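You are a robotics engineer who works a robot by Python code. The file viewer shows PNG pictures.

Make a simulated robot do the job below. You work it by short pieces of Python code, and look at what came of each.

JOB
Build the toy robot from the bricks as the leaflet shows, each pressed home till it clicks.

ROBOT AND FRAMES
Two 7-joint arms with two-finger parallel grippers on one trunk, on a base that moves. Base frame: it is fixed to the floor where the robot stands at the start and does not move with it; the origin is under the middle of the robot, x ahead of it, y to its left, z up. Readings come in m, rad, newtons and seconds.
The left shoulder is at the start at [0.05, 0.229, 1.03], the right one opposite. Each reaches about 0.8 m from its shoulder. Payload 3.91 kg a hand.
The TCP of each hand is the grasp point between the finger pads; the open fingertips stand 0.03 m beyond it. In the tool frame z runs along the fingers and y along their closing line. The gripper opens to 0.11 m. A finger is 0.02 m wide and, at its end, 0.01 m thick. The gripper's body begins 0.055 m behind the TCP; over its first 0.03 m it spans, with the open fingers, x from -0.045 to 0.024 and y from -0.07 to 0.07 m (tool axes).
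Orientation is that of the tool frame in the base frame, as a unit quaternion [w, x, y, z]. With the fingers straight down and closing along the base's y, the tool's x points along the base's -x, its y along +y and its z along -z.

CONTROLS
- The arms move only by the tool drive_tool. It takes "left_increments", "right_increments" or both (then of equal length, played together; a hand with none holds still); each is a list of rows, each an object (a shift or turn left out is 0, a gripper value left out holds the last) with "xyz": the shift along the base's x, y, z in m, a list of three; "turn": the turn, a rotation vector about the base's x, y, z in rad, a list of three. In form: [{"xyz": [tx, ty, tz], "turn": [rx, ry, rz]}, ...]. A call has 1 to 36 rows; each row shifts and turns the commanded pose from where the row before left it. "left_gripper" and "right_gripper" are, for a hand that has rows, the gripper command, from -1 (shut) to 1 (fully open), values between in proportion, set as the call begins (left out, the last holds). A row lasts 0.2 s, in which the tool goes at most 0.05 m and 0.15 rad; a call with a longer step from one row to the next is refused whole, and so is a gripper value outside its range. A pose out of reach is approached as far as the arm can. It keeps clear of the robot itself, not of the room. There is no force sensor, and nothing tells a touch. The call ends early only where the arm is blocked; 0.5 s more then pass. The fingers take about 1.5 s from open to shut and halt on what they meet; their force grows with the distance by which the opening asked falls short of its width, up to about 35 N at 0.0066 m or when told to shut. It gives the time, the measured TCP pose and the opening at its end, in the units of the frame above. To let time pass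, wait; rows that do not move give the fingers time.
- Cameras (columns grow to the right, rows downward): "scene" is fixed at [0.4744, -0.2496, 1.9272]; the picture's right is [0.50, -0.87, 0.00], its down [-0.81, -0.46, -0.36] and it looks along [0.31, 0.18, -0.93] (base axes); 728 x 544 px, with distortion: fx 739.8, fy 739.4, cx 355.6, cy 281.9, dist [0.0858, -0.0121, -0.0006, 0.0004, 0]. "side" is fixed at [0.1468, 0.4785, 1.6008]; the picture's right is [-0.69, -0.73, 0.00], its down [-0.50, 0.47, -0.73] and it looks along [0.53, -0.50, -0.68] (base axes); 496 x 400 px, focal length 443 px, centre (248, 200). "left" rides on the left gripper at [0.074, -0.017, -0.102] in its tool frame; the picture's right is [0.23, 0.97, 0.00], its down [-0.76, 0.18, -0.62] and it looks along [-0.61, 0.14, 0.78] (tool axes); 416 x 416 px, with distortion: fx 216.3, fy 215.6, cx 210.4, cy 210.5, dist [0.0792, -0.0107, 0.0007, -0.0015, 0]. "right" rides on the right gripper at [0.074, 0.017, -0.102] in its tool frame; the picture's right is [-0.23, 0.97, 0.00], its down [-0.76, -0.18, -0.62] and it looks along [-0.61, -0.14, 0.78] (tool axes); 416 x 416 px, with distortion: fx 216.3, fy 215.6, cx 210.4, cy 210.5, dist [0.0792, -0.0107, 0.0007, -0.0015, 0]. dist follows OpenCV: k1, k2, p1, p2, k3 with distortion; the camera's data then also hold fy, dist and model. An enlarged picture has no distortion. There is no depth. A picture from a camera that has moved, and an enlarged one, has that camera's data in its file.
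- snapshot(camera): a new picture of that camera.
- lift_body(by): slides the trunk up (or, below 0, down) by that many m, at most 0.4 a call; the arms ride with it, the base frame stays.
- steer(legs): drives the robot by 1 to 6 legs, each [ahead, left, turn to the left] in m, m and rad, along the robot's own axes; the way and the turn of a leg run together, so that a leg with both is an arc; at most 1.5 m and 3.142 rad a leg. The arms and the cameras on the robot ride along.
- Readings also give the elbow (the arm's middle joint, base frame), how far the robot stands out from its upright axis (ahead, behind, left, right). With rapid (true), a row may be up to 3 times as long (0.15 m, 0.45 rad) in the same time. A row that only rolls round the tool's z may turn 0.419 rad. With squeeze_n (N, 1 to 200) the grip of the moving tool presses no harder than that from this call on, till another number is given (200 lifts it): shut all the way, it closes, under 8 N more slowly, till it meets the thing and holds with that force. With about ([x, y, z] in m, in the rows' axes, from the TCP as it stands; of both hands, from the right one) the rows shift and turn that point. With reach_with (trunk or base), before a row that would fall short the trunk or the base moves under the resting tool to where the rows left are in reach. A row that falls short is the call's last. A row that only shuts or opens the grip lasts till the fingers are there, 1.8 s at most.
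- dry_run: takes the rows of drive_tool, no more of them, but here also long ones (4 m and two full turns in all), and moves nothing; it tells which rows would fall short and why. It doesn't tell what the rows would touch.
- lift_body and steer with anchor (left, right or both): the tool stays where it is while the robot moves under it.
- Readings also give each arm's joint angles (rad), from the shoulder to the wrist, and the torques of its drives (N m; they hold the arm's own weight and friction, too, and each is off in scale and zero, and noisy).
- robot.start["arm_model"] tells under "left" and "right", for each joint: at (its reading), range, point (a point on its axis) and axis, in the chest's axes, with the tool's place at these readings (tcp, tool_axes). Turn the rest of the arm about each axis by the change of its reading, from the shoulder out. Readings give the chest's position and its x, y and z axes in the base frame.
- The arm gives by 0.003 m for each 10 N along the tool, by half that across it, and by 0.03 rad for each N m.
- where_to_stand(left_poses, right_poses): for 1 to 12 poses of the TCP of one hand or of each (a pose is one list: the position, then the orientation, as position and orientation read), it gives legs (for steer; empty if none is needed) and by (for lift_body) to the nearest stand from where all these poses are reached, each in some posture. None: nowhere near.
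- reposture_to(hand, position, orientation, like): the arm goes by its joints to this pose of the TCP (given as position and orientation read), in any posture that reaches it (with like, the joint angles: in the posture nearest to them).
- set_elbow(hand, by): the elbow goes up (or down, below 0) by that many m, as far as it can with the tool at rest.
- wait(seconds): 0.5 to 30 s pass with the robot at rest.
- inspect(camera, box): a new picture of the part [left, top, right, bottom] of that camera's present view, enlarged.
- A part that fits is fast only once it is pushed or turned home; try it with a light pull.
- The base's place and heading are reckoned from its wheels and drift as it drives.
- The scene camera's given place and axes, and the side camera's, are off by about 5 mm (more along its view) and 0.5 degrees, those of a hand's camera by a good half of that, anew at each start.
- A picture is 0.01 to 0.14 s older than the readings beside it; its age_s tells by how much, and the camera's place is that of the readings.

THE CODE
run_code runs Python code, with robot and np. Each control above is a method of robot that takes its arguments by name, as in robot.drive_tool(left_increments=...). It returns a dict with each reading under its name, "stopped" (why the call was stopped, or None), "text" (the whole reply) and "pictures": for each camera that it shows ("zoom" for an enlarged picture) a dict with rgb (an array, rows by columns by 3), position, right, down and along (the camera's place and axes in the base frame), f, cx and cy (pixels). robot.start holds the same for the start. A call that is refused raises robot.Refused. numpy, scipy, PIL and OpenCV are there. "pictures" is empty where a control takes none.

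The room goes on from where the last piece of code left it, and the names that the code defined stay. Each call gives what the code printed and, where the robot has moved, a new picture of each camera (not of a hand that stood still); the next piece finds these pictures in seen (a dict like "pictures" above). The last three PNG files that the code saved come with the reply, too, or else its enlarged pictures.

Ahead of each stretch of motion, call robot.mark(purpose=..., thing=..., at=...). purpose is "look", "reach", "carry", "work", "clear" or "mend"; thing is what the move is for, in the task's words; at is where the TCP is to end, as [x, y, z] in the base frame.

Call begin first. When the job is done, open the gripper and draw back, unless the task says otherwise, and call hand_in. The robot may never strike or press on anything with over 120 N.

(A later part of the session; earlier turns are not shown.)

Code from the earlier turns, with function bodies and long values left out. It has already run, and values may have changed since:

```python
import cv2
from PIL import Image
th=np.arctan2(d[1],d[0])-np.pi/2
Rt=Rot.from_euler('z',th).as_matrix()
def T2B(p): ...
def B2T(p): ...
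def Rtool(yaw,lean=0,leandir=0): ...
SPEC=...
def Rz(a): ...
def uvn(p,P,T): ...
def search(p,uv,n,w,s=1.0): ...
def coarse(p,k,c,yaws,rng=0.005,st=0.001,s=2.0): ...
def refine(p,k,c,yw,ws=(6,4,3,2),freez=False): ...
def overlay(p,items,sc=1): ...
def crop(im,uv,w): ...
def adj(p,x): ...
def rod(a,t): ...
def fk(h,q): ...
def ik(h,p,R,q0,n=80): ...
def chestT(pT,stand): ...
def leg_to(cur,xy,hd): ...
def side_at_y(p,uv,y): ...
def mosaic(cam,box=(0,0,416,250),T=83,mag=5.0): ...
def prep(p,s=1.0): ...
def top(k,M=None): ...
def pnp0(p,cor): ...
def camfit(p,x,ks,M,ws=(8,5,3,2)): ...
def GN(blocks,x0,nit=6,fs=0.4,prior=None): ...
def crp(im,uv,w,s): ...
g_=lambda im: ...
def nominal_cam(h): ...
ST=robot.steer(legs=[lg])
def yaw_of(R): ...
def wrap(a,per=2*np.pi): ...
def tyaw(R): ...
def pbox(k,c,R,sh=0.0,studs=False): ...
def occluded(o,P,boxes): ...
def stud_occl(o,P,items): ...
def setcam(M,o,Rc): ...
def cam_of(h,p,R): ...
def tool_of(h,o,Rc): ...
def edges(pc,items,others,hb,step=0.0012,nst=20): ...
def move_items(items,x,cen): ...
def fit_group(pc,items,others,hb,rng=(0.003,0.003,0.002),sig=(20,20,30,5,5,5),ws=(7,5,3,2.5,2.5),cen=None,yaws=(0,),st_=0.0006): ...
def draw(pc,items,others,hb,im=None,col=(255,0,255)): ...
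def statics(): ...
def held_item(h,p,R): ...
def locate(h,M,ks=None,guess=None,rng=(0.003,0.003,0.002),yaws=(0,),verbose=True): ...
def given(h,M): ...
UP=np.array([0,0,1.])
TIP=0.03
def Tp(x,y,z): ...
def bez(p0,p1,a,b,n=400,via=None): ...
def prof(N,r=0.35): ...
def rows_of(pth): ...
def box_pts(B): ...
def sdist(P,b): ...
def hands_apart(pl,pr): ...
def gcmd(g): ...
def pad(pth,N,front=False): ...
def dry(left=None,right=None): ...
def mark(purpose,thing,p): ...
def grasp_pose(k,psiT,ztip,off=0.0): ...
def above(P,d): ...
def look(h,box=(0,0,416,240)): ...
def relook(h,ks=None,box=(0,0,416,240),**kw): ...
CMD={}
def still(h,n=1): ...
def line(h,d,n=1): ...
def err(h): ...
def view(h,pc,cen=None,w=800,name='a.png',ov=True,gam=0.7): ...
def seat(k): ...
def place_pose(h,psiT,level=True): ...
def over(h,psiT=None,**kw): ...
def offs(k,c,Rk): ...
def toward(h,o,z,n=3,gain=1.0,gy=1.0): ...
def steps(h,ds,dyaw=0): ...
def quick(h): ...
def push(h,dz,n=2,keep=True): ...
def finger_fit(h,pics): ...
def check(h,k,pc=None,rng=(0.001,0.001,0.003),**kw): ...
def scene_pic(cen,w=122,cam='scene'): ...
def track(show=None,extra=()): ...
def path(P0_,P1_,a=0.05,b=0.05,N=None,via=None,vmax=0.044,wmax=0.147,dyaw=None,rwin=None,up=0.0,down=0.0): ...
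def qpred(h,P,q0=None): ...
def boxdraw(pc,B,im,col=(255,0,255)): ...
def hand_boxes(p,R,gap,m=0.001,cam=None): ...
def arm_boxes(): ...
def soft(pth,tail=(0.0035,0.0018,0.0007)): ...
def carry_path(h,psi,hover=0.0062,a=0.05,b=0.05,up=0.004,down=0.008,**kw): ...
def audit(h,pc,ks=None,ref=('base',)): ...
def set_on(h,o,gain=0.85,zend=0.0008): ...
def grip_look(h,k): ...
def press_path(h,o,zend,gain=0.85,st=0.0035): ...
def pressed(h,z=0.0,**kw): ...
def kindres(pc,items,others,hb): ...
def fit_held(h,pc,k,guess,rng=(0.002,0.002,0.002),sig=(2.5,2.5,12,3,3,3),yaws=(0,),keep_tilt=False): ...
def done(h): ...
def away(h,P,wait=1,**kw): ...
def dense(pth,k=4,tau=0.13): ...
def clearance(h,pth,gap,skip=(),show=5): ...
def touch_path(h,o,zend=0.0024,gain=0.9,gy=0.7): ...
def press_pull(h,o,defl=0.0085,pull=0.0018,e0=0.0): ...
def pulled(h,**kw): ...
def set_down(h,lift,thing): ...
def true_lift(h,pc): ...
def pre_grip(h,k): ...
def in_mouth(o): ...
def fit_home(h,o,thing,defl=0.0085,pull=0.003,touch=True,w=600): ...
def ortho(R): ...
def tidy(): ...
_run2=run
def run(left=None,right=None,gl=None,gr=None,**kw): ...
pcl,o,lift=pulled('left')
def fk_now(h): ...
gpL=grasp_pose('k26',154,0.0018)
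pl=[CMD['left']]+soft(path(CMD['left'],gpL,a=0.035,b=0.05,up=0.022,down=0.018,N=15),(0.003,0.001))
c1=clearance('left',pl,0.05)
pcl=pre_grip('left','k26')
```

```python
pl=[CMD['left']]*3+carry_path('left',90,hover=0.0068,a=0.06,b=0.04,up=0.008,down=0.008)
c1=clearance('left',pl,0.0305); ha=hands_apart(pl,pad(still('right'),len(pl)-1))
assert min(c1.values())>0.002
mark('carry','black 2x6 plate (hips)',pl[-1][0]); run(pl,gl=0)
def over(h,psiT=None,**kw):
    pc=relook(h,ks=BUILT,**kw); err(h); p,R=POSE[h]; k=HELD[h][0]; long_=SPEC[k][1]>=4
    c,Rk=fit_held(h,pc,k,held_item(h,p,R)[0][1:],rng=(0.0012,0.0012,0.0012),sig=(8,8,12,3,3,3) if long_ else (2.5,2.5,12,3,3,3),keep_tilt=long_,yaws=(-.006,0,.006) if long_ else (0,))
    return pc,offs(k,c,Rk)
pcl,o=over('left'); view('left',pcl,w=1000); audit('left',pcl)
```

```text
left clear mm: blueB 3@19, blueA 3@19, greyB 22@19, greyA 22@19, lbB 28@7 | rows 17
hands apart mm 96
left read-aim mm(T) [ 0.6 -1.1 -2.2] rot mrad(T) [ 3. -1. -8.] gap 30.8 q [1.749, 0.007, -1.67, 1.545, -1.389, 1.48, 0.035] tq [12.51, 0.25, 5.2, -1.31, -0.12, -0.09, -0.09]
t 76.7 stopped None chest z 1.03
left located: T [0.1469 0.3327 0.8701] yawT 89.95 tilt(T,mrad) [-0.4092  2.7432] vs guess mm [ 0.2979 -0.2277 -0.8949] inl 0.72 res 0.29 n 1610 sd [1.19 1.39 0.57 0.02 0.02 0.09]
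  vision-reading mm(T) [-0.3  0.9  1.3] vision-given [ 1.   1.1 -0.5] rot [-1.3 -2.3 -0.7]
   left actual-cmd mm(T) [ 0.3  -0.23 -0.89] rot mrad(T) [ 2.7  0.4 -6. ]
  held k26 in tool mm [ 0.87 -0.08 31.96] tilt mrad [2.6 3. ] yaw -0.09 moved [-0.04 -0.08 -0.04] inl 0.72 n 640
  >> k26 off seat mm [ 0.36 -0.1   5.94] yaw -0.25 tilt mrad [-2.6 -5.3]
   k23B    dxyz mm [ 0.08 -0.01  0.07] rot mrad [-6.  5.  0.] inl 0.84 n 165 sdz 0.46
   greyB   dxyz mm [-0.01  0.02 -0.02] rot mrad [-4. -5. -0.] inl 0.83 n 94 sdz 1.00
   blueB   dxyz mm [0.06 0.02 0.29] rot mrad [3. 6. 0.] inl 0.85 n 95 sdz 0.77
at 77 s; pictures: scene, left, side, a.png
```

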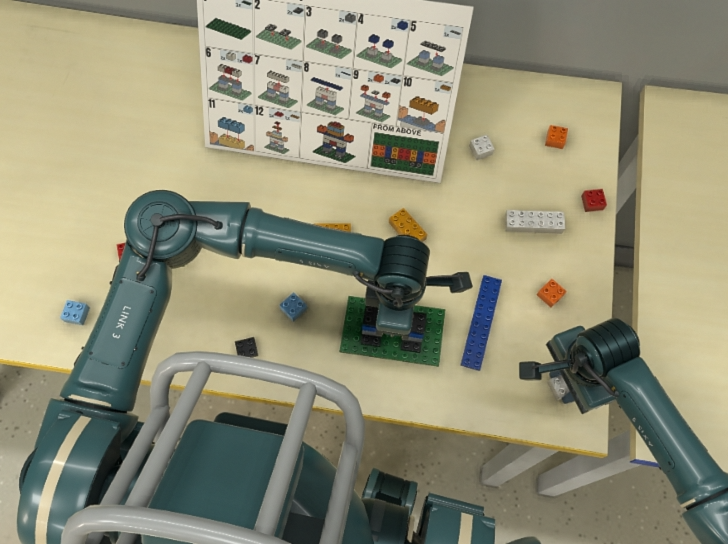

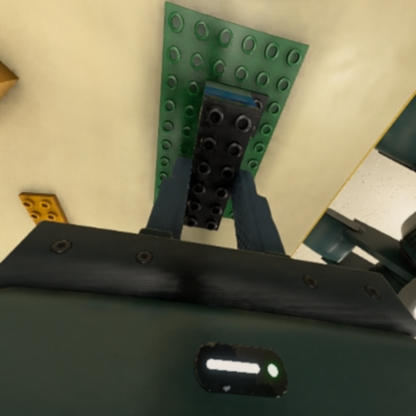

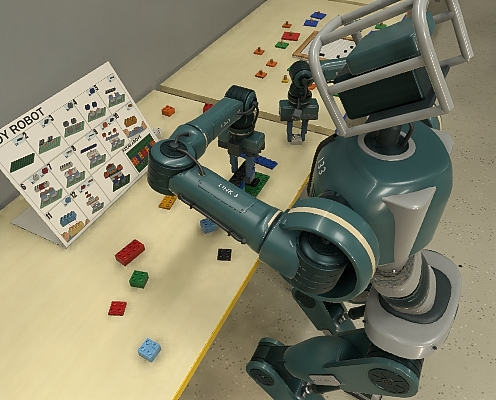

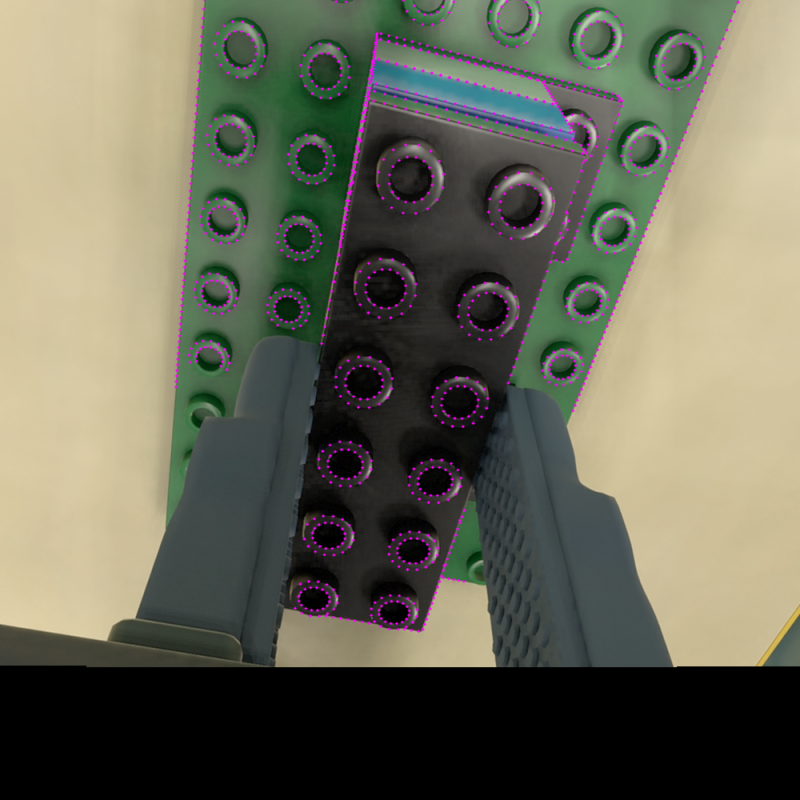

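```python
pl=touch_path('left',o,zend=0.0028,gain=0.5,gy=0.8)
mark('work','black 2x6 plate (hips)',place_pose('left',90)[0]); run(pl)
pcl,o=pressed('left',0.0038); view('left',pcl,w=900); print(in_mouth(o))
```

```text
left read-aim mm(T) [-0.6 -1.  -1. ] rot mrad(T) [ 2.  1. -3.] gap 30.8 q [1.747, 0.009, -1.674, 1.548, -1.391, 1.477, 0.045] tq [12.07, 0.58, 4.86, -1.43, -0.11, 0.06, -0.01]
t 77.6 stopped None chest z 1.03
left located: T [0.1465 0.3327 0.8682] yawT 90.34 tilt(T,mrad) [-2.4533  1.9208] vs guess mm [ 0.0707 -0.2174  0.2773] inl 0.71 res 0.27 n 1602 sd [1.23 1.82 0.57 0.03 0.02 0.09]
  vision-reading mm(T) [0.7 0.8 1.3] vision-given [ 0.   1.4 -0.3] rot [-0.7 -0.8  1.3]
   left actual-cmd mm(T) [ 0.07 -0.22  0.38] rot mrad(T) [ 1.9  2.5 -2.7]
  held k26 in tool mm [ 0.85 -0.08 32.  ] tilt mrad [3.6 4.4] yaw -0.08 moved [-0.02 -0.    0.04] inl 0.73 n 640
  >> k26 off seat mm [-0.1  -0.04  4.03] yaw 0.13 tilt mrad [-2.  -5.5]
False
at 78 s; pictures: scene, side, a.png
```

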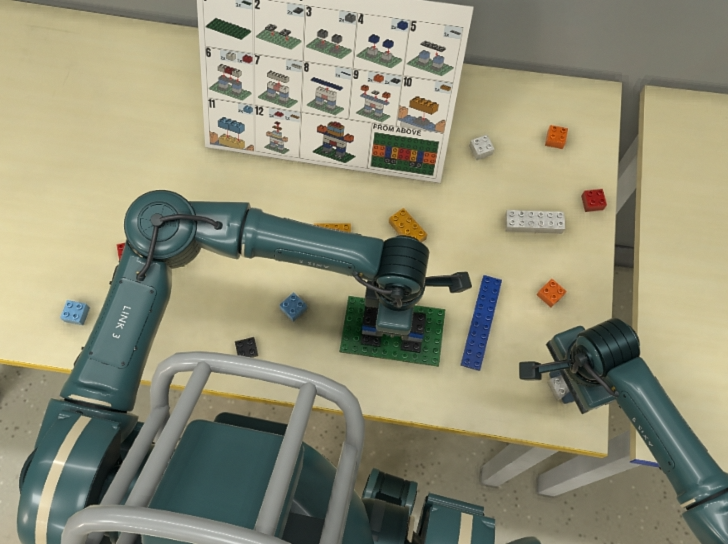

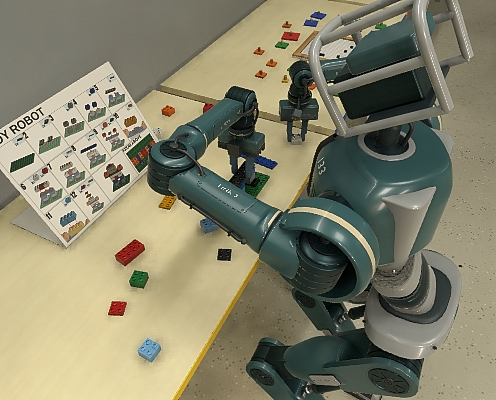

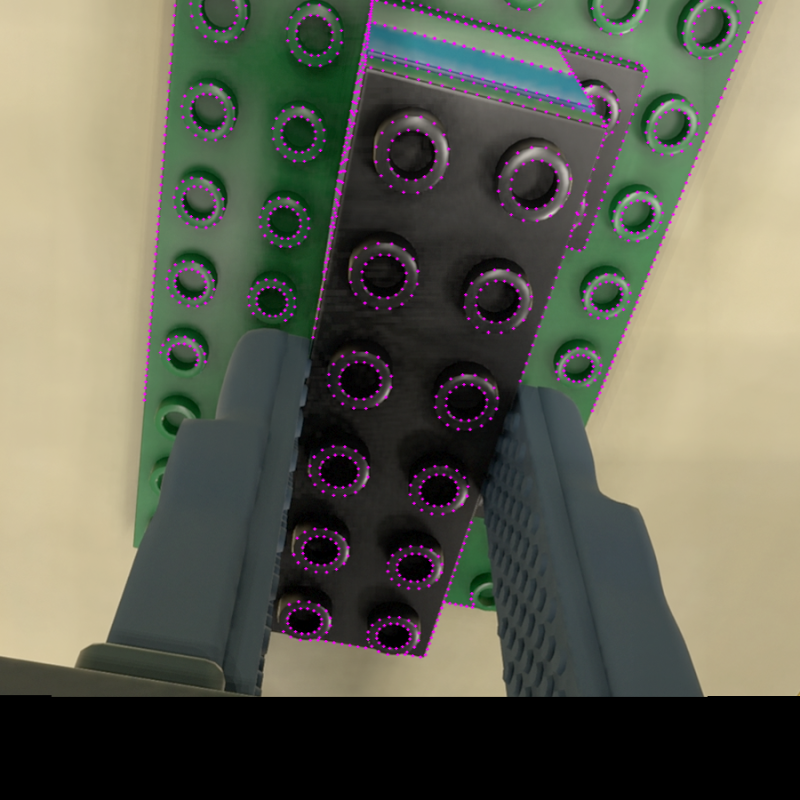

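```python
run(line('left',-UP*0.0035,2)); pcl,o=pressed('left',0.0032)
if in_mouth(o):
    zc=CMD['left'][0][2]-(POSE['left'][0][2]-o[0][2]); dn=zc+0.0135
    run(steps('left',[(0,0,-dn/4)]*4+[(0,0,0)])); pcl,o=pressed('left',0.001)
view('left',pcl,w=900);
```

```text
left read-aim mm(T) [-0.6 -1.   2. ] rot mrad(T) [-0.  0. -3.] gap 30.8 q [1.745, 0.007, -1.674, 1.548, -1.395, 1.475, 0.044] tq [10.34, 0.1, 3.59, -1.03, -0.14, -0.2, -0.02]
t 78.2 stopped None chest z 1.0301
left located: T [0.1464 0.3327 0.8677] yawT 90.30 tilt(T,mrad) [0.3157 0.2806] vs guess mm [ 0.0233 -0.1856  0.3161] inl 0.71 res 0.29 n 1604 sd [1.25 1.84 0.57 0.03 0.02 0.09]
  vision-reading mm(T) [0.7 0.8 1.3] vision-given [-0.1  1.5 -0.3] rot [ 0.9 -0.2  1.3]
   left actual-cmd mm(T) [ 0.02 -0.19  3.36] rot mrad(T) [ 0.3 -0.3 -3.4]
  held k26 in tool mm [ 0.88 -0.1  31.94] tilt mrad [3.2 5.1] yaw -0.09 moved [ 0.03 -0.01 -0.06] inl 0.72 n 640
  >> k26 off seat mm [-0.05 -0.09  3.58] yaw 0.09 tilt mrad [-5.5 -3.5]
left read-aim mm(T) [-0.5 -0.5 12.8] rot mrad(T) [-3. -7. -2.] gap 30.8 q [1.737, 0.007, -1.679, 1.548, -1.405, 1.468, 0.045] tq [4.09, -1.43, -1.62, -0.14, -0.41, -0.67, 0.0]
t 79.3 stopped None chest z 1.0308
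left located: T [0.1461 0.3327 0.864 ] yawT 90.35 tilt(T,mrad) [ 8.099 -2.302] vs guess mm [-0.3634 -0.1842 -1.1696] inl 0.72 res 0.31 n 1608 sd [1.24 1.64 0.58 0.03 0.02 0.09]
  vision-reading mm(T) [0.2 0.3 0.6] vision-given [0.5 1.2 1.6] rot [ 4.  -0.7  0. ]
   left actual-cmd mm(T) [-0.36 -0.18 13.33] rot mrad(T) [-2.3 -8.1 -2.4]
  held k26 in tool mm [ 0.79 -0.07 31.69] tilt mrad [4.6 4.1] yaw -0.05 moved [-0.09  0.02 -0.25] inl 0.74 n 640
  >> k26 off seat mm [-0.22 -0.09  0.08] yaw 0.11 tilt mrad [-12.2  -2.3]
at 79 s; pictures: scene, left, side, a.png
```

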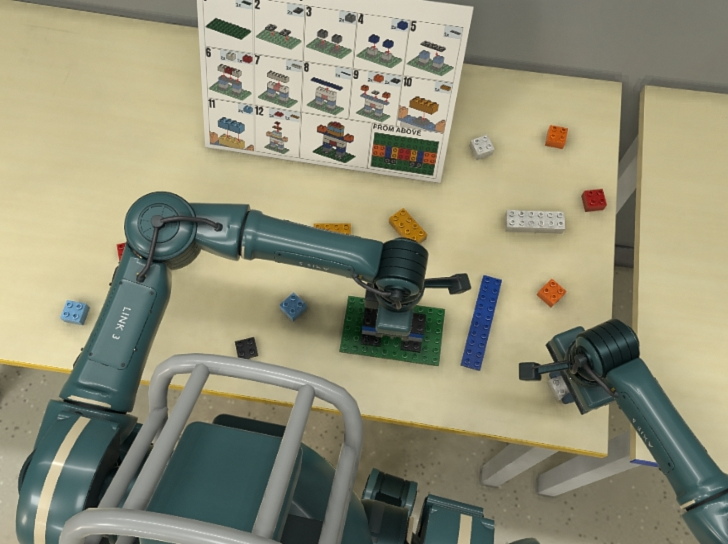

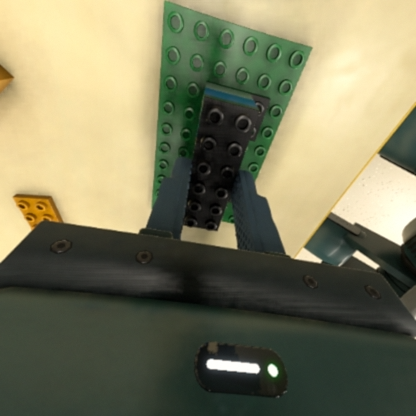

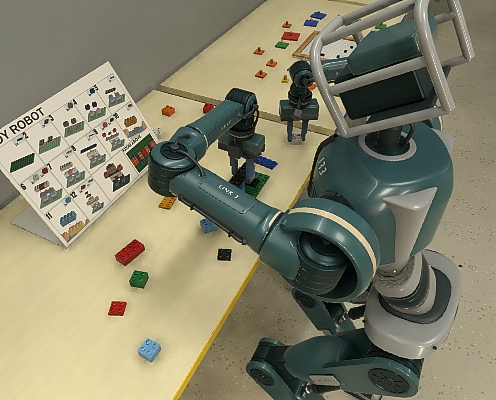

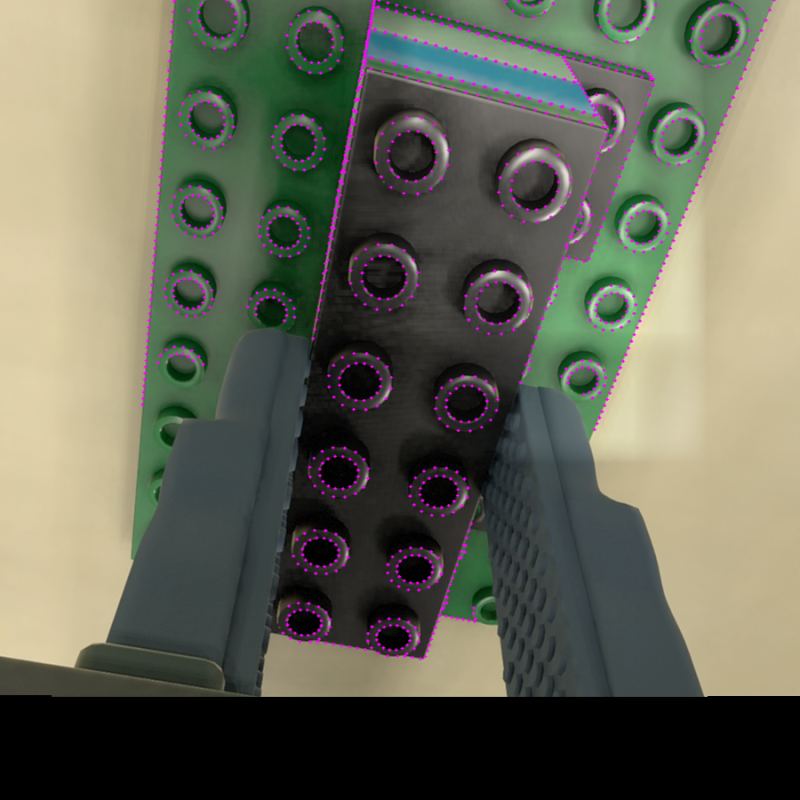

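```python
def lift_est(h,pc):
    z=POSE[h][0][2]; a=ST[h+'_position'][2]+0.0012-z; b=LOG[-1]['given'][0][2]+0.0002-z; c=fk_now(h)[2]+0.001-z
    print('  lifted by reading/camera/joints mm %.1f %.1f %.1f'%(a*1e3,b*1e3,c*1e3)); return (a+b+c)/3
def pulled(h,**kw):
    pc,o=pressed(h,0.0002,**kw); print('  commanded lift %.1f'%((CMD[h][0][2]-POSE[h][0][2])*1e3)); return pc,o,lift_est(h,pc)
run(steps('left',[(0,0,0.0054)]*3))
pcl,o,lift=pulled('left'); tl=true_lift('left',pcl); view('left',pcl,w=900);
```

```text
left read-aim mm(T) [-0.4 -0.9 -3.3] rot mrad(T) [ 3.  2. -2.] gap 30.8 q [1.742, 0.007, -1.676, 1.546, -1.395, 1.475, 0.045] tq [13.58, 0.65, 5.76, -1.37, 0.01, 0.09, -0.05]
t 80.4 stopped None chest z 1.0306
left located: T [0.1461 0.3327 0.864 ] yawT 90.35 tilt(T,mrad) [ 7.6764 -1.9715] vs guess mm [-0.3449 -0.1931 -0.0767] inl 0.72 res 0.31 n 1608 sd [1.23 1.68 0.57 0.03 0.02 0.09]
  vision-reading mm(T) [0.  0.7 0.5] vision-given [ 0.9 -0.2 -2.1] rot [ 9.2  2.8 -0.1]
   left actual-cmd mm(T) [-0.34 -0.19 -2.83] rot mrad(T) [-2.  -7.7 -2.5]
  held k26 in tool mm [ 0.79 -0.08 31.69] tilt mrad [4.4 3.6] yaw -0.03 moved [-0.01 -0.01  0.01] inl 0.74 n 640
  >> k26 off seat mm [-0.2  -0.08  0.12] yaw 0.09 tilt mrad [-11.3  -2.4]
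  commanded lift 2.8
  lifted by reading/camera/joints mm 0.7 2.3 2.4
  model against the table: lifted 0.57 mm shift [-0.08  0.96] rot [ 0.3  1.4 -0.9] inl 0.78 n 160 sd 1.16
at 80 s; pictures: scene, side, a.png
```

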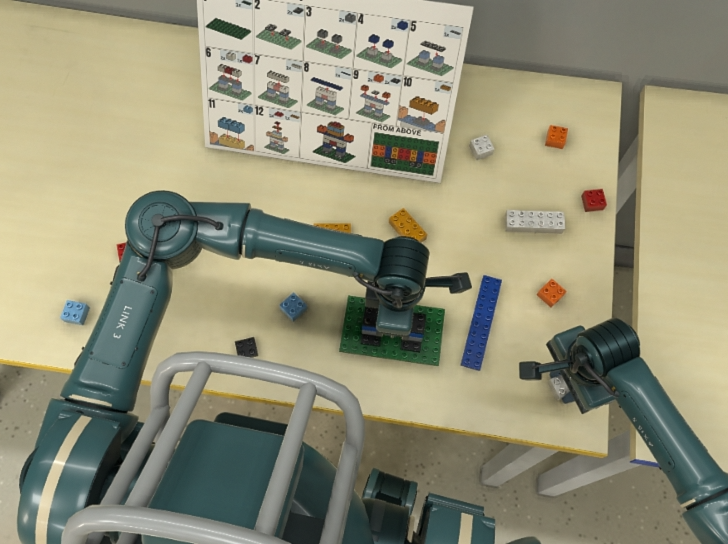

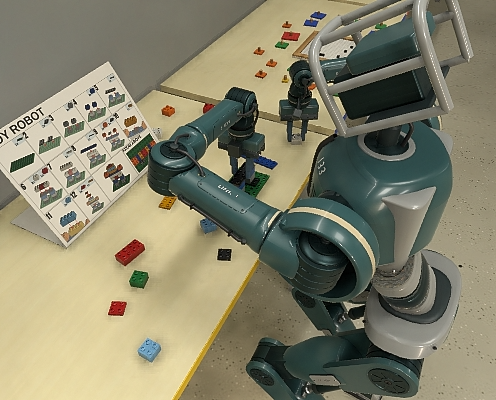

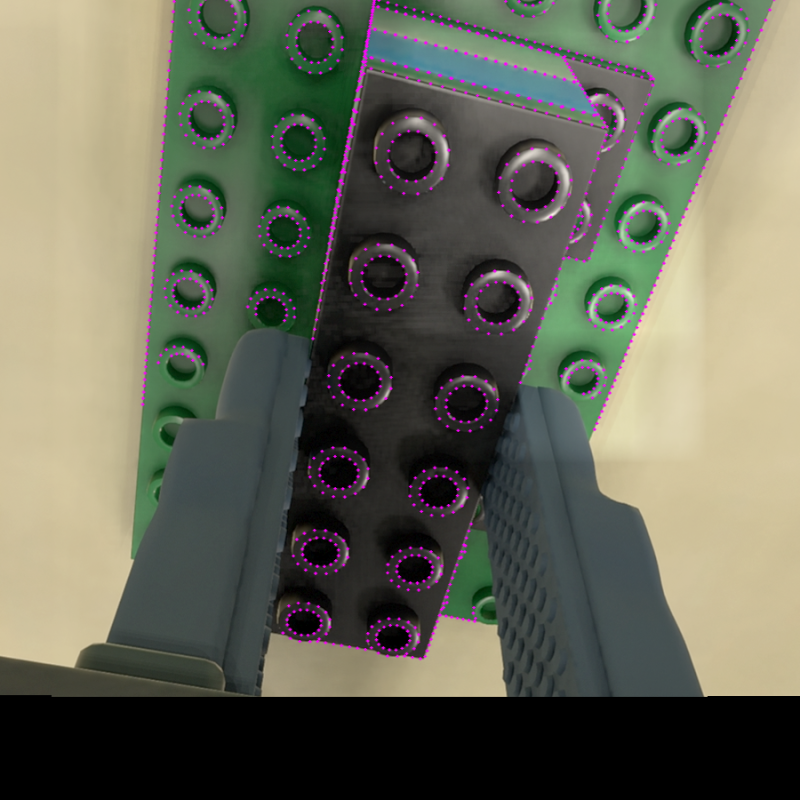

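```python
def TT(P): return B2T(P[0]),Rt.T@P[1]
def seatpose(k,psi,zt): c,R=seat(k); return c+UP*(zt+TIP),Rtool(th+np.radians(psi))
need={'right':[('red',grasp_pose('red',-74,.0075)),('whiteA',grasp_pose('whiteA',-60,.0075)),('orA',grasp_pose('orA',-95,.0075)),('orA up',above(grasp_pose('orA',-95,.0075),.06)),('w26',grasp_pose('w26',-84,.0075)),('b210',grasp_pose('b210',-8,.002)),('orB',grasp_pose('orB',-127,.0075)),('yB',grasp_pose('yB',-133,.0075)),('pl whiteB',seatpose('whiteB',-90,.0075)),('pl orA',seatpose('orA',-90,.0075)),('pl orB',seatpose('orB',-90,.0075)),('pl yB',seatpose('yB',-90,.06))],
 'left':[('k22',grasp_pose('k22',113,.002)),('lbA',grasp_pose('lbA',87,.0075)),('lbB',grasp_pose('lbB',53,.0075)),('yP',grasp_pose('yP',99,.002)),('redP',grasp_pose('redP',113,.002)),('pl k22',seatpose('k22',90,.002)),('pl lb',seatpose('lbB',90,.0075)),('pl top',seatpose('redP',90,.05))]}
for stand in [(-0.195,0.315,np.radians(27),1.031)]:
    print(stand)
    for h in need:
        for n,P in need[h]:
            pT,RT=TT(P); q,e_=ik(h,chestT(pT,stand),Rz(-stand[2])@RT,ST[h+'_joint angles']); pts=fk(h,q)[2]
            print(h,n,q.round(2),'miss %.3f'%e_,'reach %.3f'%np.linalg.norm(pts[5]-pts[1]),'tcp in chest',chestT(pT,stand).round(2))
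g=grasp_pose('whiteA',-60,.0075); clearance('right',[above(g,0.05),g],0.048,skip=['whiteA'])
```

```text
(-0.195, 0.315, np.float64(0.47123889803846897), 1.031)
right red [ 1.77  1.39 -1.88  1.43 -1.52  1.46 -1.34] miss 0.000 reach 0.487 tcp in chest [ 0.42 -0.54 -0.21]
right whiteA [ 1.66  0.78 -1.85  0.98 -1.4   1.43 -1.44] miss 0.000 reach 0.558 tcp in chest [ 0.58 -0.4  -0.21]
right orA [ 1.63  0.84 -1.85  0.64 -1.35  1.46 -1.23] miss 0.000 reach 0.592 tcp in chest [ 0.56 -0.53 -0.21]
right orA up [ 1.73  0.83 -1.83  0.63 -1.4   1.58 -1.23] miss 0.000 reach 0.593 tcp in chest [ 0.56 -0.53 -0.15]
right w26 [ 1.77  1.35 -1.87  1.76 -1.55  1.46 -0.81] miss 0.000 reach 0.420 tcp in chest [ 0.42 -0.43 -0.21]
right b210 [ 1.76  1.41 -1.9   2.47 -1.66  1.46 -1.48] miss 0.000 reach 0.239 tcp in chest [ 0.28 -0.28 -0.22]
right orB [ 1.8   1.73 -1.86  2.25 -1.64  1.54  0.08] miss 0.000 reach 0.299 tcp in chest [ 0.29 -0.41 -0.21]
right yB [ 1.72  0.82 -1.84  1.74 -1.5   1.4   0.56] miss 0.000 reach 0.424 tcp in chest [ 0.47 -0.22 -0.21]
right pl whiteB [ 1.88  0.92 -1.75  2.4  -1.39  1.48  0.36] miss 0.000 reach 0.257 tcp in chest [ 0.3  -0.17 -0.15]
right pl orA [ 1.95  0.57 -1.68  2.11 -1.25  1.49  0.41] miss 0.000 reach 0.335 tcp in chest [ 0.34 -0.08 -0.11]
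right pl orB [ 2.    1.05 -1.68  2.44 -1.23  1.58  0.28] miss 0.000 reach 0.249 tcp in chest [ 0.28 -0.2  -0.11]
right pl yB [ 2.1   0.78 -1.62  2.21 -1.07  1.61  0.33] miss 0.000 reach 0.310 tcp in chest [ 0.31 -0.14 -0.05]
left k22 [ 1.7   0.59 -1.81  2.11 -1.56  1.38 -0.13] miss 0.000 reach 0.336 tcp in chest [ 0.36  0.09 -0.22]
left lbA [ 1.67  0.99 -1.79  1.56 -1.51  1.44 -1.53] miss 0.000 reach 0.461 tcp in chest [ 0.5   0.34 -0.21]
left lbB [ 1.64  0.28 -1.72  1.77 -1.53  1.43 -1.2 ] miss 0.000 reach 0.417 tcp in chest [ 0.4   0.   -0.21]
left yP [ 1.59 -0.18 -1.72  0.92 -1.46  1.46 -0.8 ] miss 0.000 reach 0.565 tcp in chest [ 0.51 -0.1  -0.22]
left redP [ 1.62  0.57 -1.76  1.16 -1.47  1.44 -1.06] miss 0.000 reach 0.532 tcp in chest [ 0.58  0.24 -0.22]
left pl k22 [ 1.82 -0.16 -1.54  1.58 -1.33  1.56 -0.3 ] miss 0.000 reach 0.459 tcp in chest [ 0.31 -0.14 -0.12]
left pl lb [ 1.87 -0.21 -1.49  1.51 -1.28  1.61 -0.31] miss 0.000 reach 0.472 tcp in chest [ 0.3  -0.15 -0.08]
left pl top [ 1.97 -0.17 -1.39  1.44 -1.19  1.72 -0.36] miss 0.000 reach 0.485 tcp in chest [ 0.31 -0.14 -0.02]
right clear mm: leaf -4@2, leaffoot 35@4, w26 89@4, orA 94@1, yB 144@4 | rows 1
at 80 s; pictures: none, as the robot has not moved
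```

```python
set_down('left',0.0025,'black 2x6 plate (hips)'); done('left'); r=track()
SA=(*B2T(ST['chest position'])[:2],np.arctan2(ST['chest axes'][0][1],ST['chest axes'][0][0])-th); SB=(-0.195,0.315,np.radians(27))
def ride(P,S0_,S1_):
    pT,RT=TT(P); Rr=Rz(S1_[2]-S0_[2]); q=np.r_[S1_[:2],0]+Rr@(pT-np.r_[S0_[:2],0]); return T2B(q),Rt@Rr@RT
wl=ride(above(grasp_pose('k22',113,.002),0.05),SB,SA)
pl=away('left',wl,a=0.02,b=0.02,up=0.02,N=11)
pr=[CMD['right']]*4+path(CMD['right'],above(CMD['right'],0.065),0,0,N=7)
c1=clearance('left',pl,0.05); print(max(np.linalg.norm(r['xyz']) for r in rows_of(pl)))
S=[tuple(np.array(SA)+(np.array(SB)-SA)*t) for t in np.linspace(0,1,12)]
clearance('left',[ride(pl[-1],SA,s) for s in S],0.05); clearance('right',[ride(pr[-1],SA,s) for s in S],0.03)
assert c1['k26']>0.006
mark('clear','black 2x6 plate (hips)',pl[-1][0]); run(pl,pr,gl=0.05)
r=track()
a=scene_pic(STATE['base'][0]+UP*0.03,84,'side'); b=scene_pic(STATE['base'][0]+UP*0.03,122)
Image.fromarray(np.hstack([cv2.resize(a['rgb'],(673,543)),b['rgb']])).save('a.png')
```

```text
left read-aim mm(T) [-0.6 -1.  -0.6] rot mrad(T) [-3. -2. -2.] gap 30.8 q [1.738, 0.007, -1.677, 1.55, -1.401, 1.47, 0.047] tq [12.5, 0.81, 4.86, -1.34, -0.07, -0.03, -0.02]
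t 80.9 stopped None chest z 1.0308
model moved mm(T) [0.52 0.15] deg 0.09 inl 0.81 n 1953 sd [0.73 0.04 0.04]
left clear mm: k26 9@0, blueA 10@0, blueB 11@0, greyA 20@0, greyB 21@0 | rows 12
0.02762180234886927
left clear mm: lbB 29@0, k22 42@4, base 96@0, k26 116@0, blueA 117@0 | rows 11
right clear mm: orB 42@6, b210 55@10, w26 56@14, yB 125@14, base 128@10 | rows 11
left read-aim mm(T) [-2.7 -0.7 -1.1] rot mrad(T) [ 0. -4. -1.] gap 49.5 q [1.763, 0.606, -1.703, 2.122, -1.452, 1.468, -0.147] tq [10.77, -0.41, 4.87, -0.74, -0.13, -0.11, -0.06]
right read-aim mm(T) [-2.5 -0.6 -0.4] rot mrad(T) [3. 3. 4.] gap 30.4 q [1.918, 1.414, -1.806, 2.084, -1.468, 1.637, -1.518] tq [7.77, -3.45, 4.42, 0.09, -0.03, -0.03, -0.13]
t 84.1 stopped None chest z 1.0306
model moved mm(T) [-0.07  0.  ] deg 0.02 inl 0.79 n 3629 sd [0.62 0.03 0.03]
at 84 s; pictures: scene, right, left, side, a.png
```

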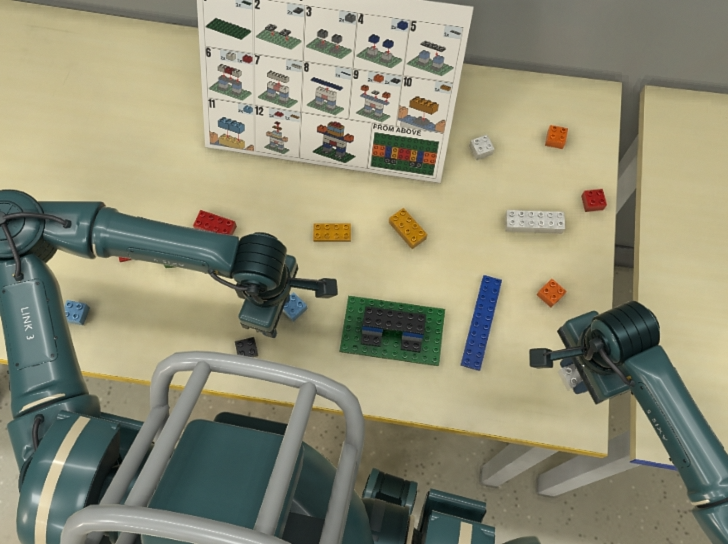

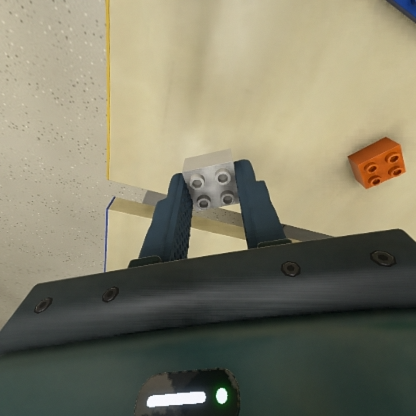

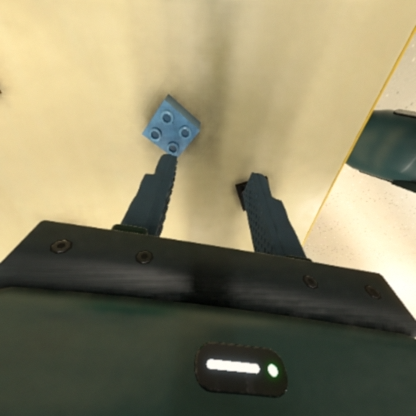

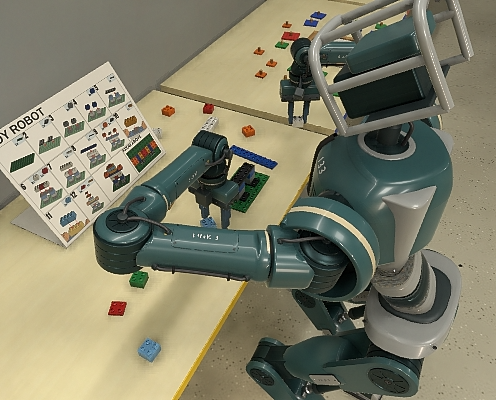

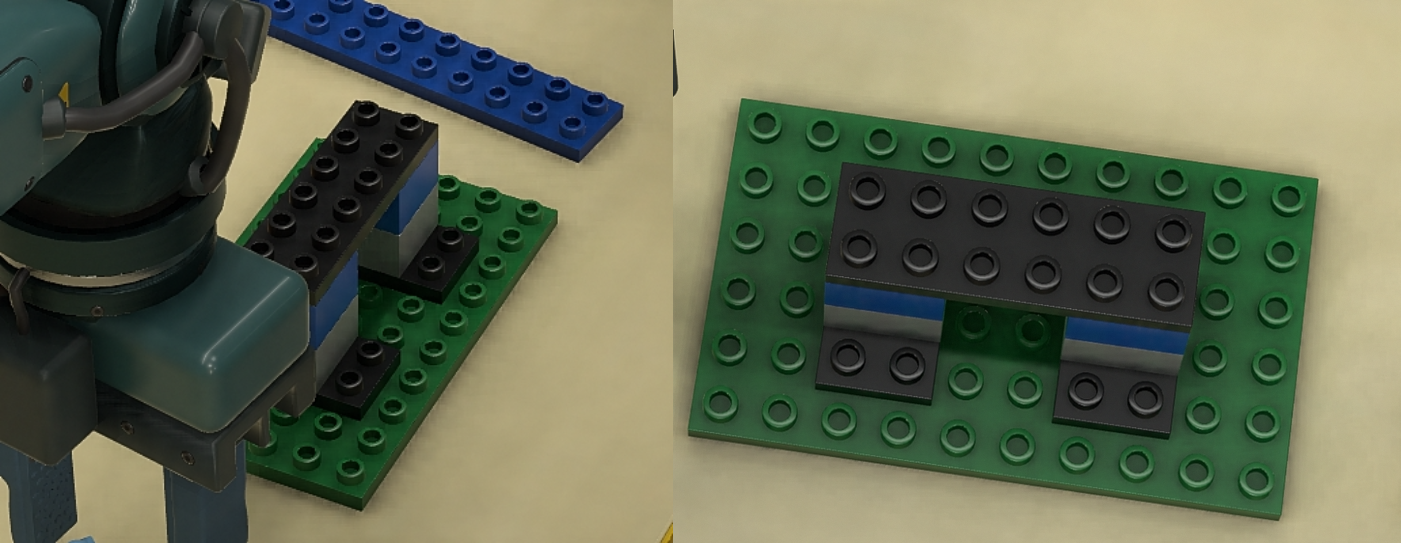

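```python
cur=[*ST['chest position'][:2],np.arctan2(ST['chest axes'][0][1],ST['chest axes'][0][0])]
lg=leg_to(cur,T2B((SB[0],SB[1],0))[:2],th+SB[2]); print(lg)
mark('carry','white 2x2 brick (belly, right)',ride(CMD['right'],SA,SB)[0])
ST=robot.steer(legs=[lg]); print(ST['stopped'],ST['time_s'],ST['chest position'])
SB2=(*B2T(ST['chest position'])[:2],np.arctan2(ST['chest axes'][0][1],ST['chest axes'][0][0])-th); print(SB2,np.degrees(SB2[2]))
for h in CMD: CMD[h]=ride(CMD[h],SA,SB2); POSE[h]=CMD[h]
tidy()
pcl=relook('left',rng=(0.006,0.006,0.002),yaws=(-.01,0,.01)); err('left')
pcr=relook('right',rng=(0.006,0.006,0.002),yaws=(-.01,0,.01)); err('right')
Image.fromarray(np.hstack([view('left',pcl,w=1400,name=None),view('right',pcr,w=1400,name=None)])[:600]).save('a.png')
```

```text
[0.013408293182737067, -0.14332366616517597, 0.5577740269769627]
None 86.2 [0.5011, -0.2698, 1.0316]
(np.float64(-0.19632810811848828), np.float64(0.3138356024906753), np.float64(0.4686632477204985)) 26.852426107278763
left located: T [0.0807 0.5559 0.8641] yawT 112.54 tilt(T,mrad) [2.1438 1.2249] vs guess mm [ 1.1807 -1.1196  1.0609] inl 0.61 res 0.27 n 503 sd [1.92 3.96 0.83 0.04 0.07 0.18]
  vision-reading mm(T) [2.5 0.1 1.4] vision-given [ 1.7 -1.9  0.3] rot [-3.9 -1.7  1.3]
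   left actual-cmd mm(T) [ 1.18 -1.12  1.06] rot mrad(T) [ 1.2 -2.1 -4.8]
right located: T [0.2924 0.1542 0.8833] yawT -27.88 tilt(T,mrad) [-1.6634  2.6788] vs guess mm [ 1.5899 -1.3031 -0.1837] inl 0.81 res 0.20 n 1098 sd [1.01 1.12 0.4  0.04 0.04 0.09]
  vision-reading mm(T) [ 1.1 -0.8  1.2] vision-given [ 0.4 -0.7  0.6] rot [-1.4 -1.7  0.6]
   right actual-cmd mm(T) [ 1.59 -1.3  -0.18] rot mrad(T) [2.7 1.7 2.1]
at 86 s; pictures: scene, right, left, side, a.png
```

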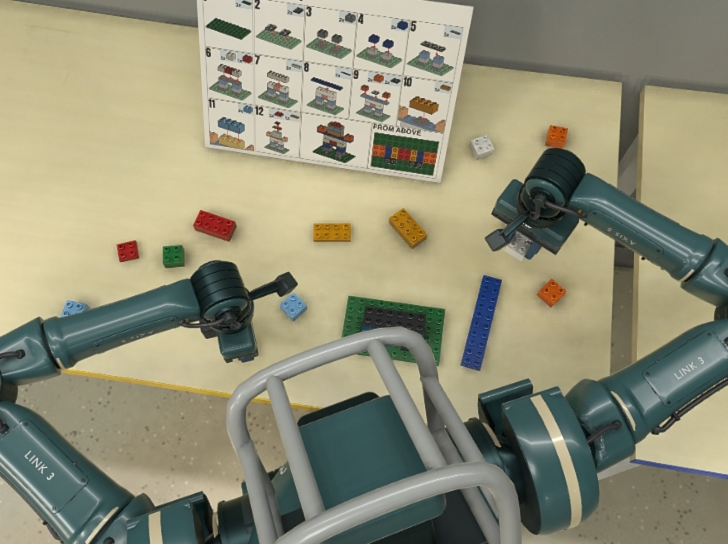

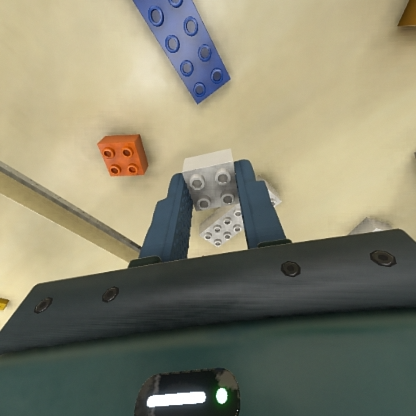

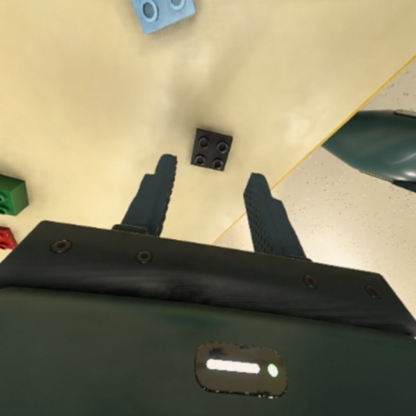

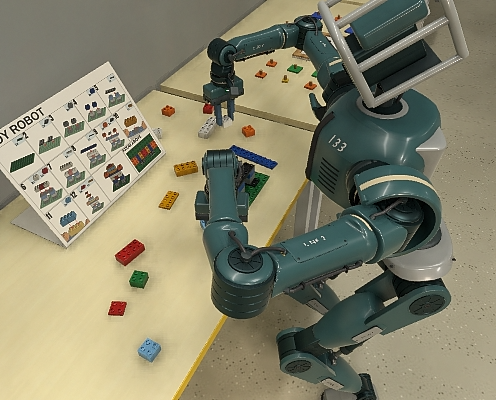

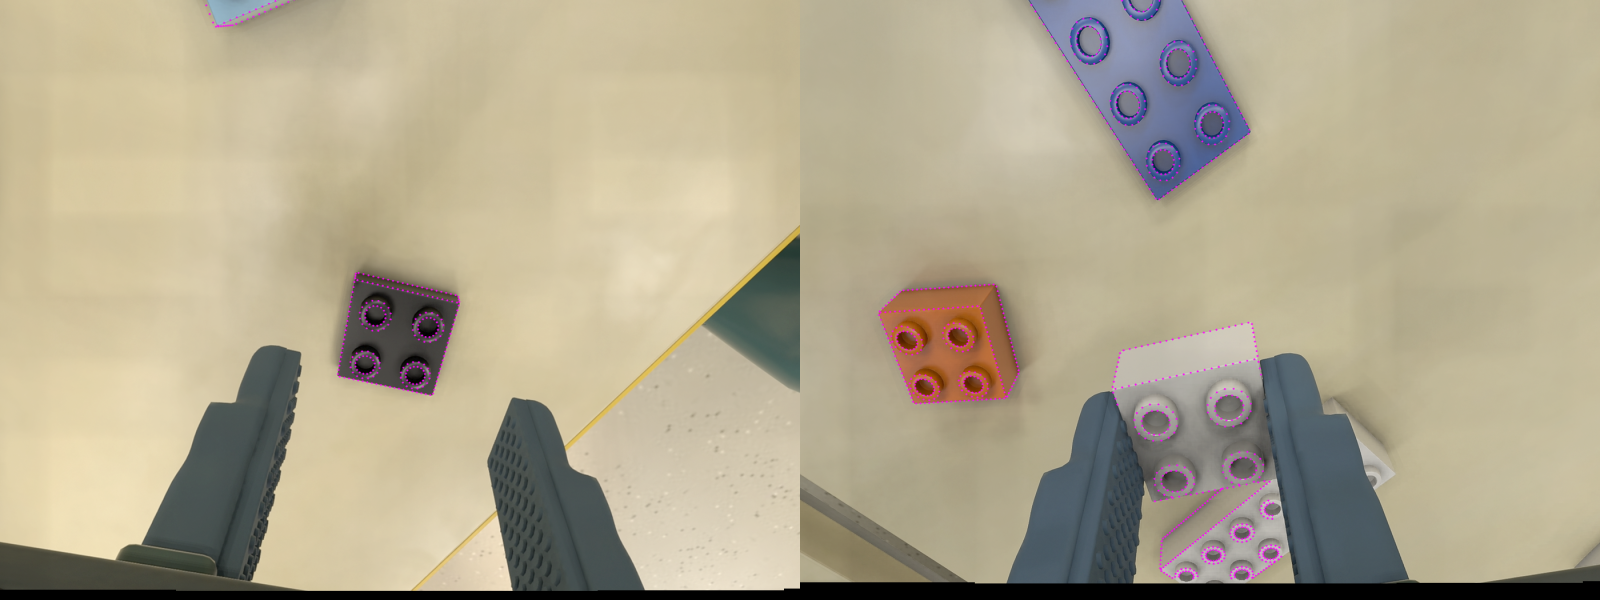

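```python
for h in CMD: CMD[h]=(CMD[h][0]+Rt@np.array([0.001,-0.0013,0]),CMD[h][1]); POSE[h]=CMD[h]
pcr=None
pr=carry_path('right',-90,a=0.02,b=0.035,up=0.0,down=0.008)
gpL=grasp_pose('k22',113,0.0018); pl=soft(path(CMD['left'],gpL,0,0.02,N=6),(0.003,0.001))
N=max(len(pl),len(pr))-1
c1=clearance('left',pl,0.05); c2=clearance('right',pr,GAP['right']); ha=hands_apart(pad(pl,N),pad(pr,N))
assert min(c2.values())>0.0015 and c1['k22']>0.006 and ha>0.04
mark('carry','white 2x2 brick (belly, right)',pr[-1][0]); run(pl,pr)
pcr,o=over('right'); view('right',pcr,w=900); audit('right',pcr)
pcl=pre_grip('left','k22')
```

```text
left clear mm: k22 9@5, lbB 56@6, k26 107@9, blueA 111@9, greyA 124@9 | rows 7
right clear mm: k26 2@14, blueB 9@14, greyB 28@14, blueA 34@15, greyA 43@14 | rows 12
hands apart mm 77
left read-aim mm(T) [-0.6  0.7 -1.1] rot mrad(T) [ 1. -4. -7.] gap 49.5 q [1.669, 0.606, -1.775, 2.115, -1.585, 1.4, -0.143] tq [10.95, -0.88, 5.31, -0.2, -0.08, -0.02, -0.07]
right read-aim mm(T) [-1.2 -0.3 -1.5] rot mrad(T) [ 6. -1.  7.] gap 30.4 q [1.936, 0.911, -1.787, 2.4, -1.368, 1.456, 0.337] tq [10.32, -1.46, 3.44, -1.11, -0.04, 0.01, -0.11]
t 88.8 stopped None chest z 1.0311
right located: T [0.1483 0.2992 0.8821] yawT -89.24 tilt(T,mrad) [1.492  5.5266] vs guess mm [ 1.0535 -1.018  -0.4885] inl 0.77 res 0.32 n 1875 sd [0.82 0.65 0.49 0.02 0.02 0.08]
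  vision-reading mm(T) [ 2.2 -0.7  1. ] vision-given [0.6 1.1 0.6] rot [-0.  -0.3  0.9]
   right actual-cmd mm(T) [ 1.05 -1.02 -0.49] rot mrad(T) [ 5.5 -1.5  6.2]
  held whiteB in tool mm [ 0.1   0.07 37.56] tilt mrad [ 0.6 -0.1] yaw -0.08 moved [ 0.17  0.07 -0.21] inl 0.73 n 255
  >> whiteB off seat mm [ 1.17 -0.65  5.92] yaw 0.44 tilt mrad [-1.6 -4.9]
   k23A    dxyz mm [-0.11 -0.02 -0.26] rot mrad [  1. -10.   0.] inl 0.89 n 98 sdz 0.46
   k23B    dxyz mm [ 0.01 -0.03  0.09] rot mrad [ 3. -0.  0.] inl 0.81 n 88 sdz 0.52
   k26     dxyz mm [ 0.1  -0.05 -0.11] rot mrad [-4.  3.  0.] inl 0.67 n 460 sdz 0.22
  held k22 in tool mm [ 0.18  1.04 32.33] tilt mrad [-0.5 -0.3] yaw -0.18 moved [0.18 1.04 0.53] inl 0.73 n 294
at 89 s; pictures: scene, right, left, side, a.png
```

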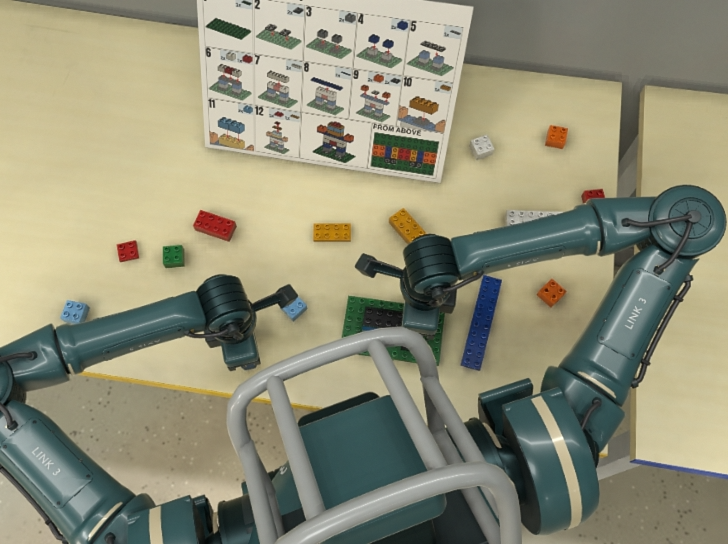

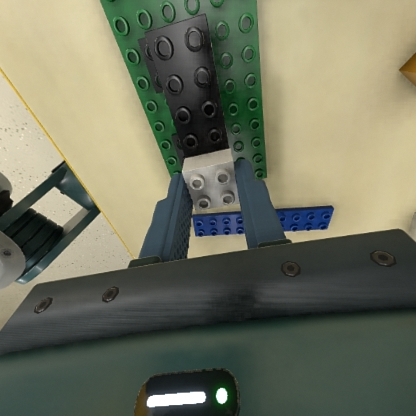

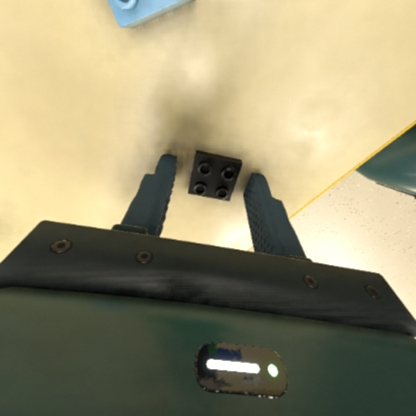

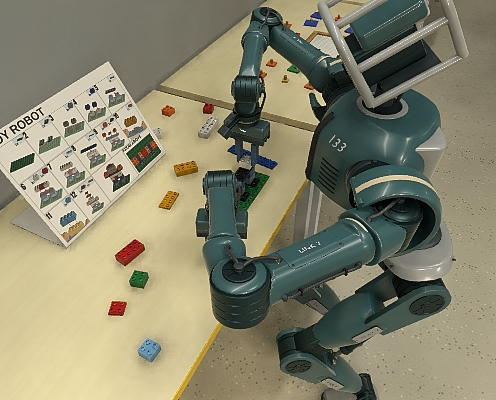

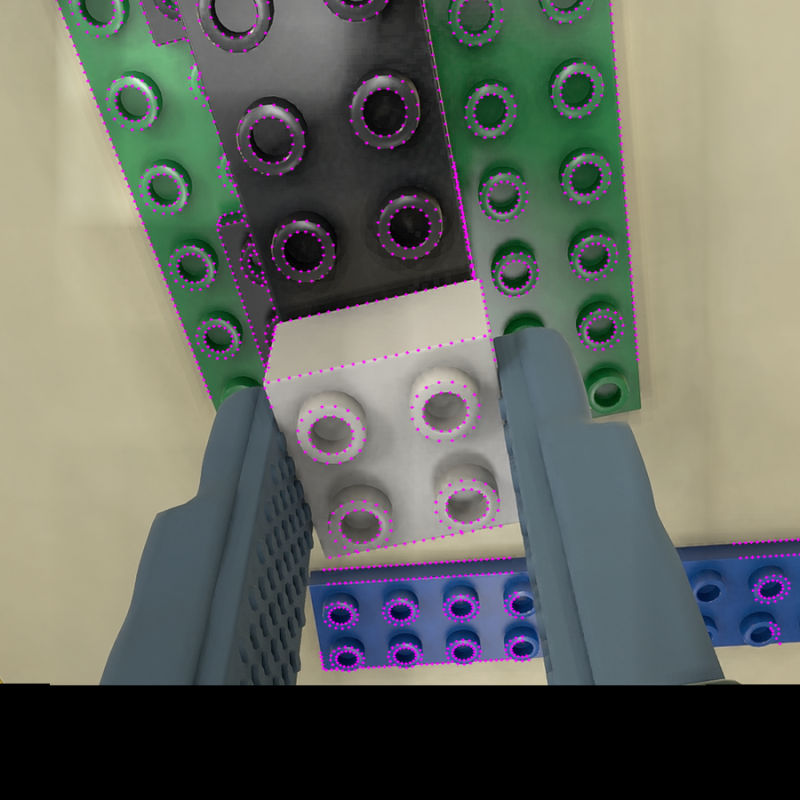

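```python
pr=touch_path('right',o,zend=0.0026,gain=0.72)
mark('work','white 2x2 brick (belly, right)',place_pose('right',-90)[0]); run(still('left'),pr,gl=0)
pcr,o=pressed('right',0.0038); view('right',pcr,w=500); print(in_mouth(o))
```

```text
left read-aim mm(T) [-0.8  0.8 -1. ] rot mrad(T) [ 1. -4. -7.] gap 30.7 q [1.669, 0.606, -1.775, 2.115, -1.585, 1.4, -0.143] tq [11.4, -0.28, 5.1, -0.24, -0.08, -0.06, -0.08]
right read-aim mm(T) [-0.3 -0.5 -0.9] rot mrad(T) [ 6. -1.  5.] gap 30.4 q [1.929, 0.908, -1.791, 2.402, -1.379, 1.449, 0.351] tq [8.68, -0.28, 2.62, -1.06, -0.2, 0.19, -0.17]
t 89.6 stopped None chest z 1.0311
right located: T [0.1473 0.2999 0.8796] yawT -89.76 tilt(T,mrad) [2.4112 5.5262] vs guess mm [ 0.8672 -0.7564 -0.3229] inl 0.75 res 0.32 n 1893 sd [0.8  0.63 0.48 0.02 0.02 0.08]
  vision-reading mm(T) [ 1.2 -0.3  1.3] vision-given [1.2 0.  1.3] rot [ 0.7 -2.2  1.6]
   right actual-cmd mm(T) [ 0.87 -0.76  0.39] rot mrad(T) [ 5.5 -2.4  2.6]
  held whiteB in tool mm [ 0.06  0.04 37.64] tilt mrad [ 0.6 -0.1] yaw -0.12 moved [-0.04 -0.03  0.08] inl 0.74 n 255
  >> whiteB off seat mm [0.15 0.04 3.4 ] yaw -0.05 tilt mrad [-2.5 -4.9]
True
at 90 s; pictures: scene, left, side, a.png
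```

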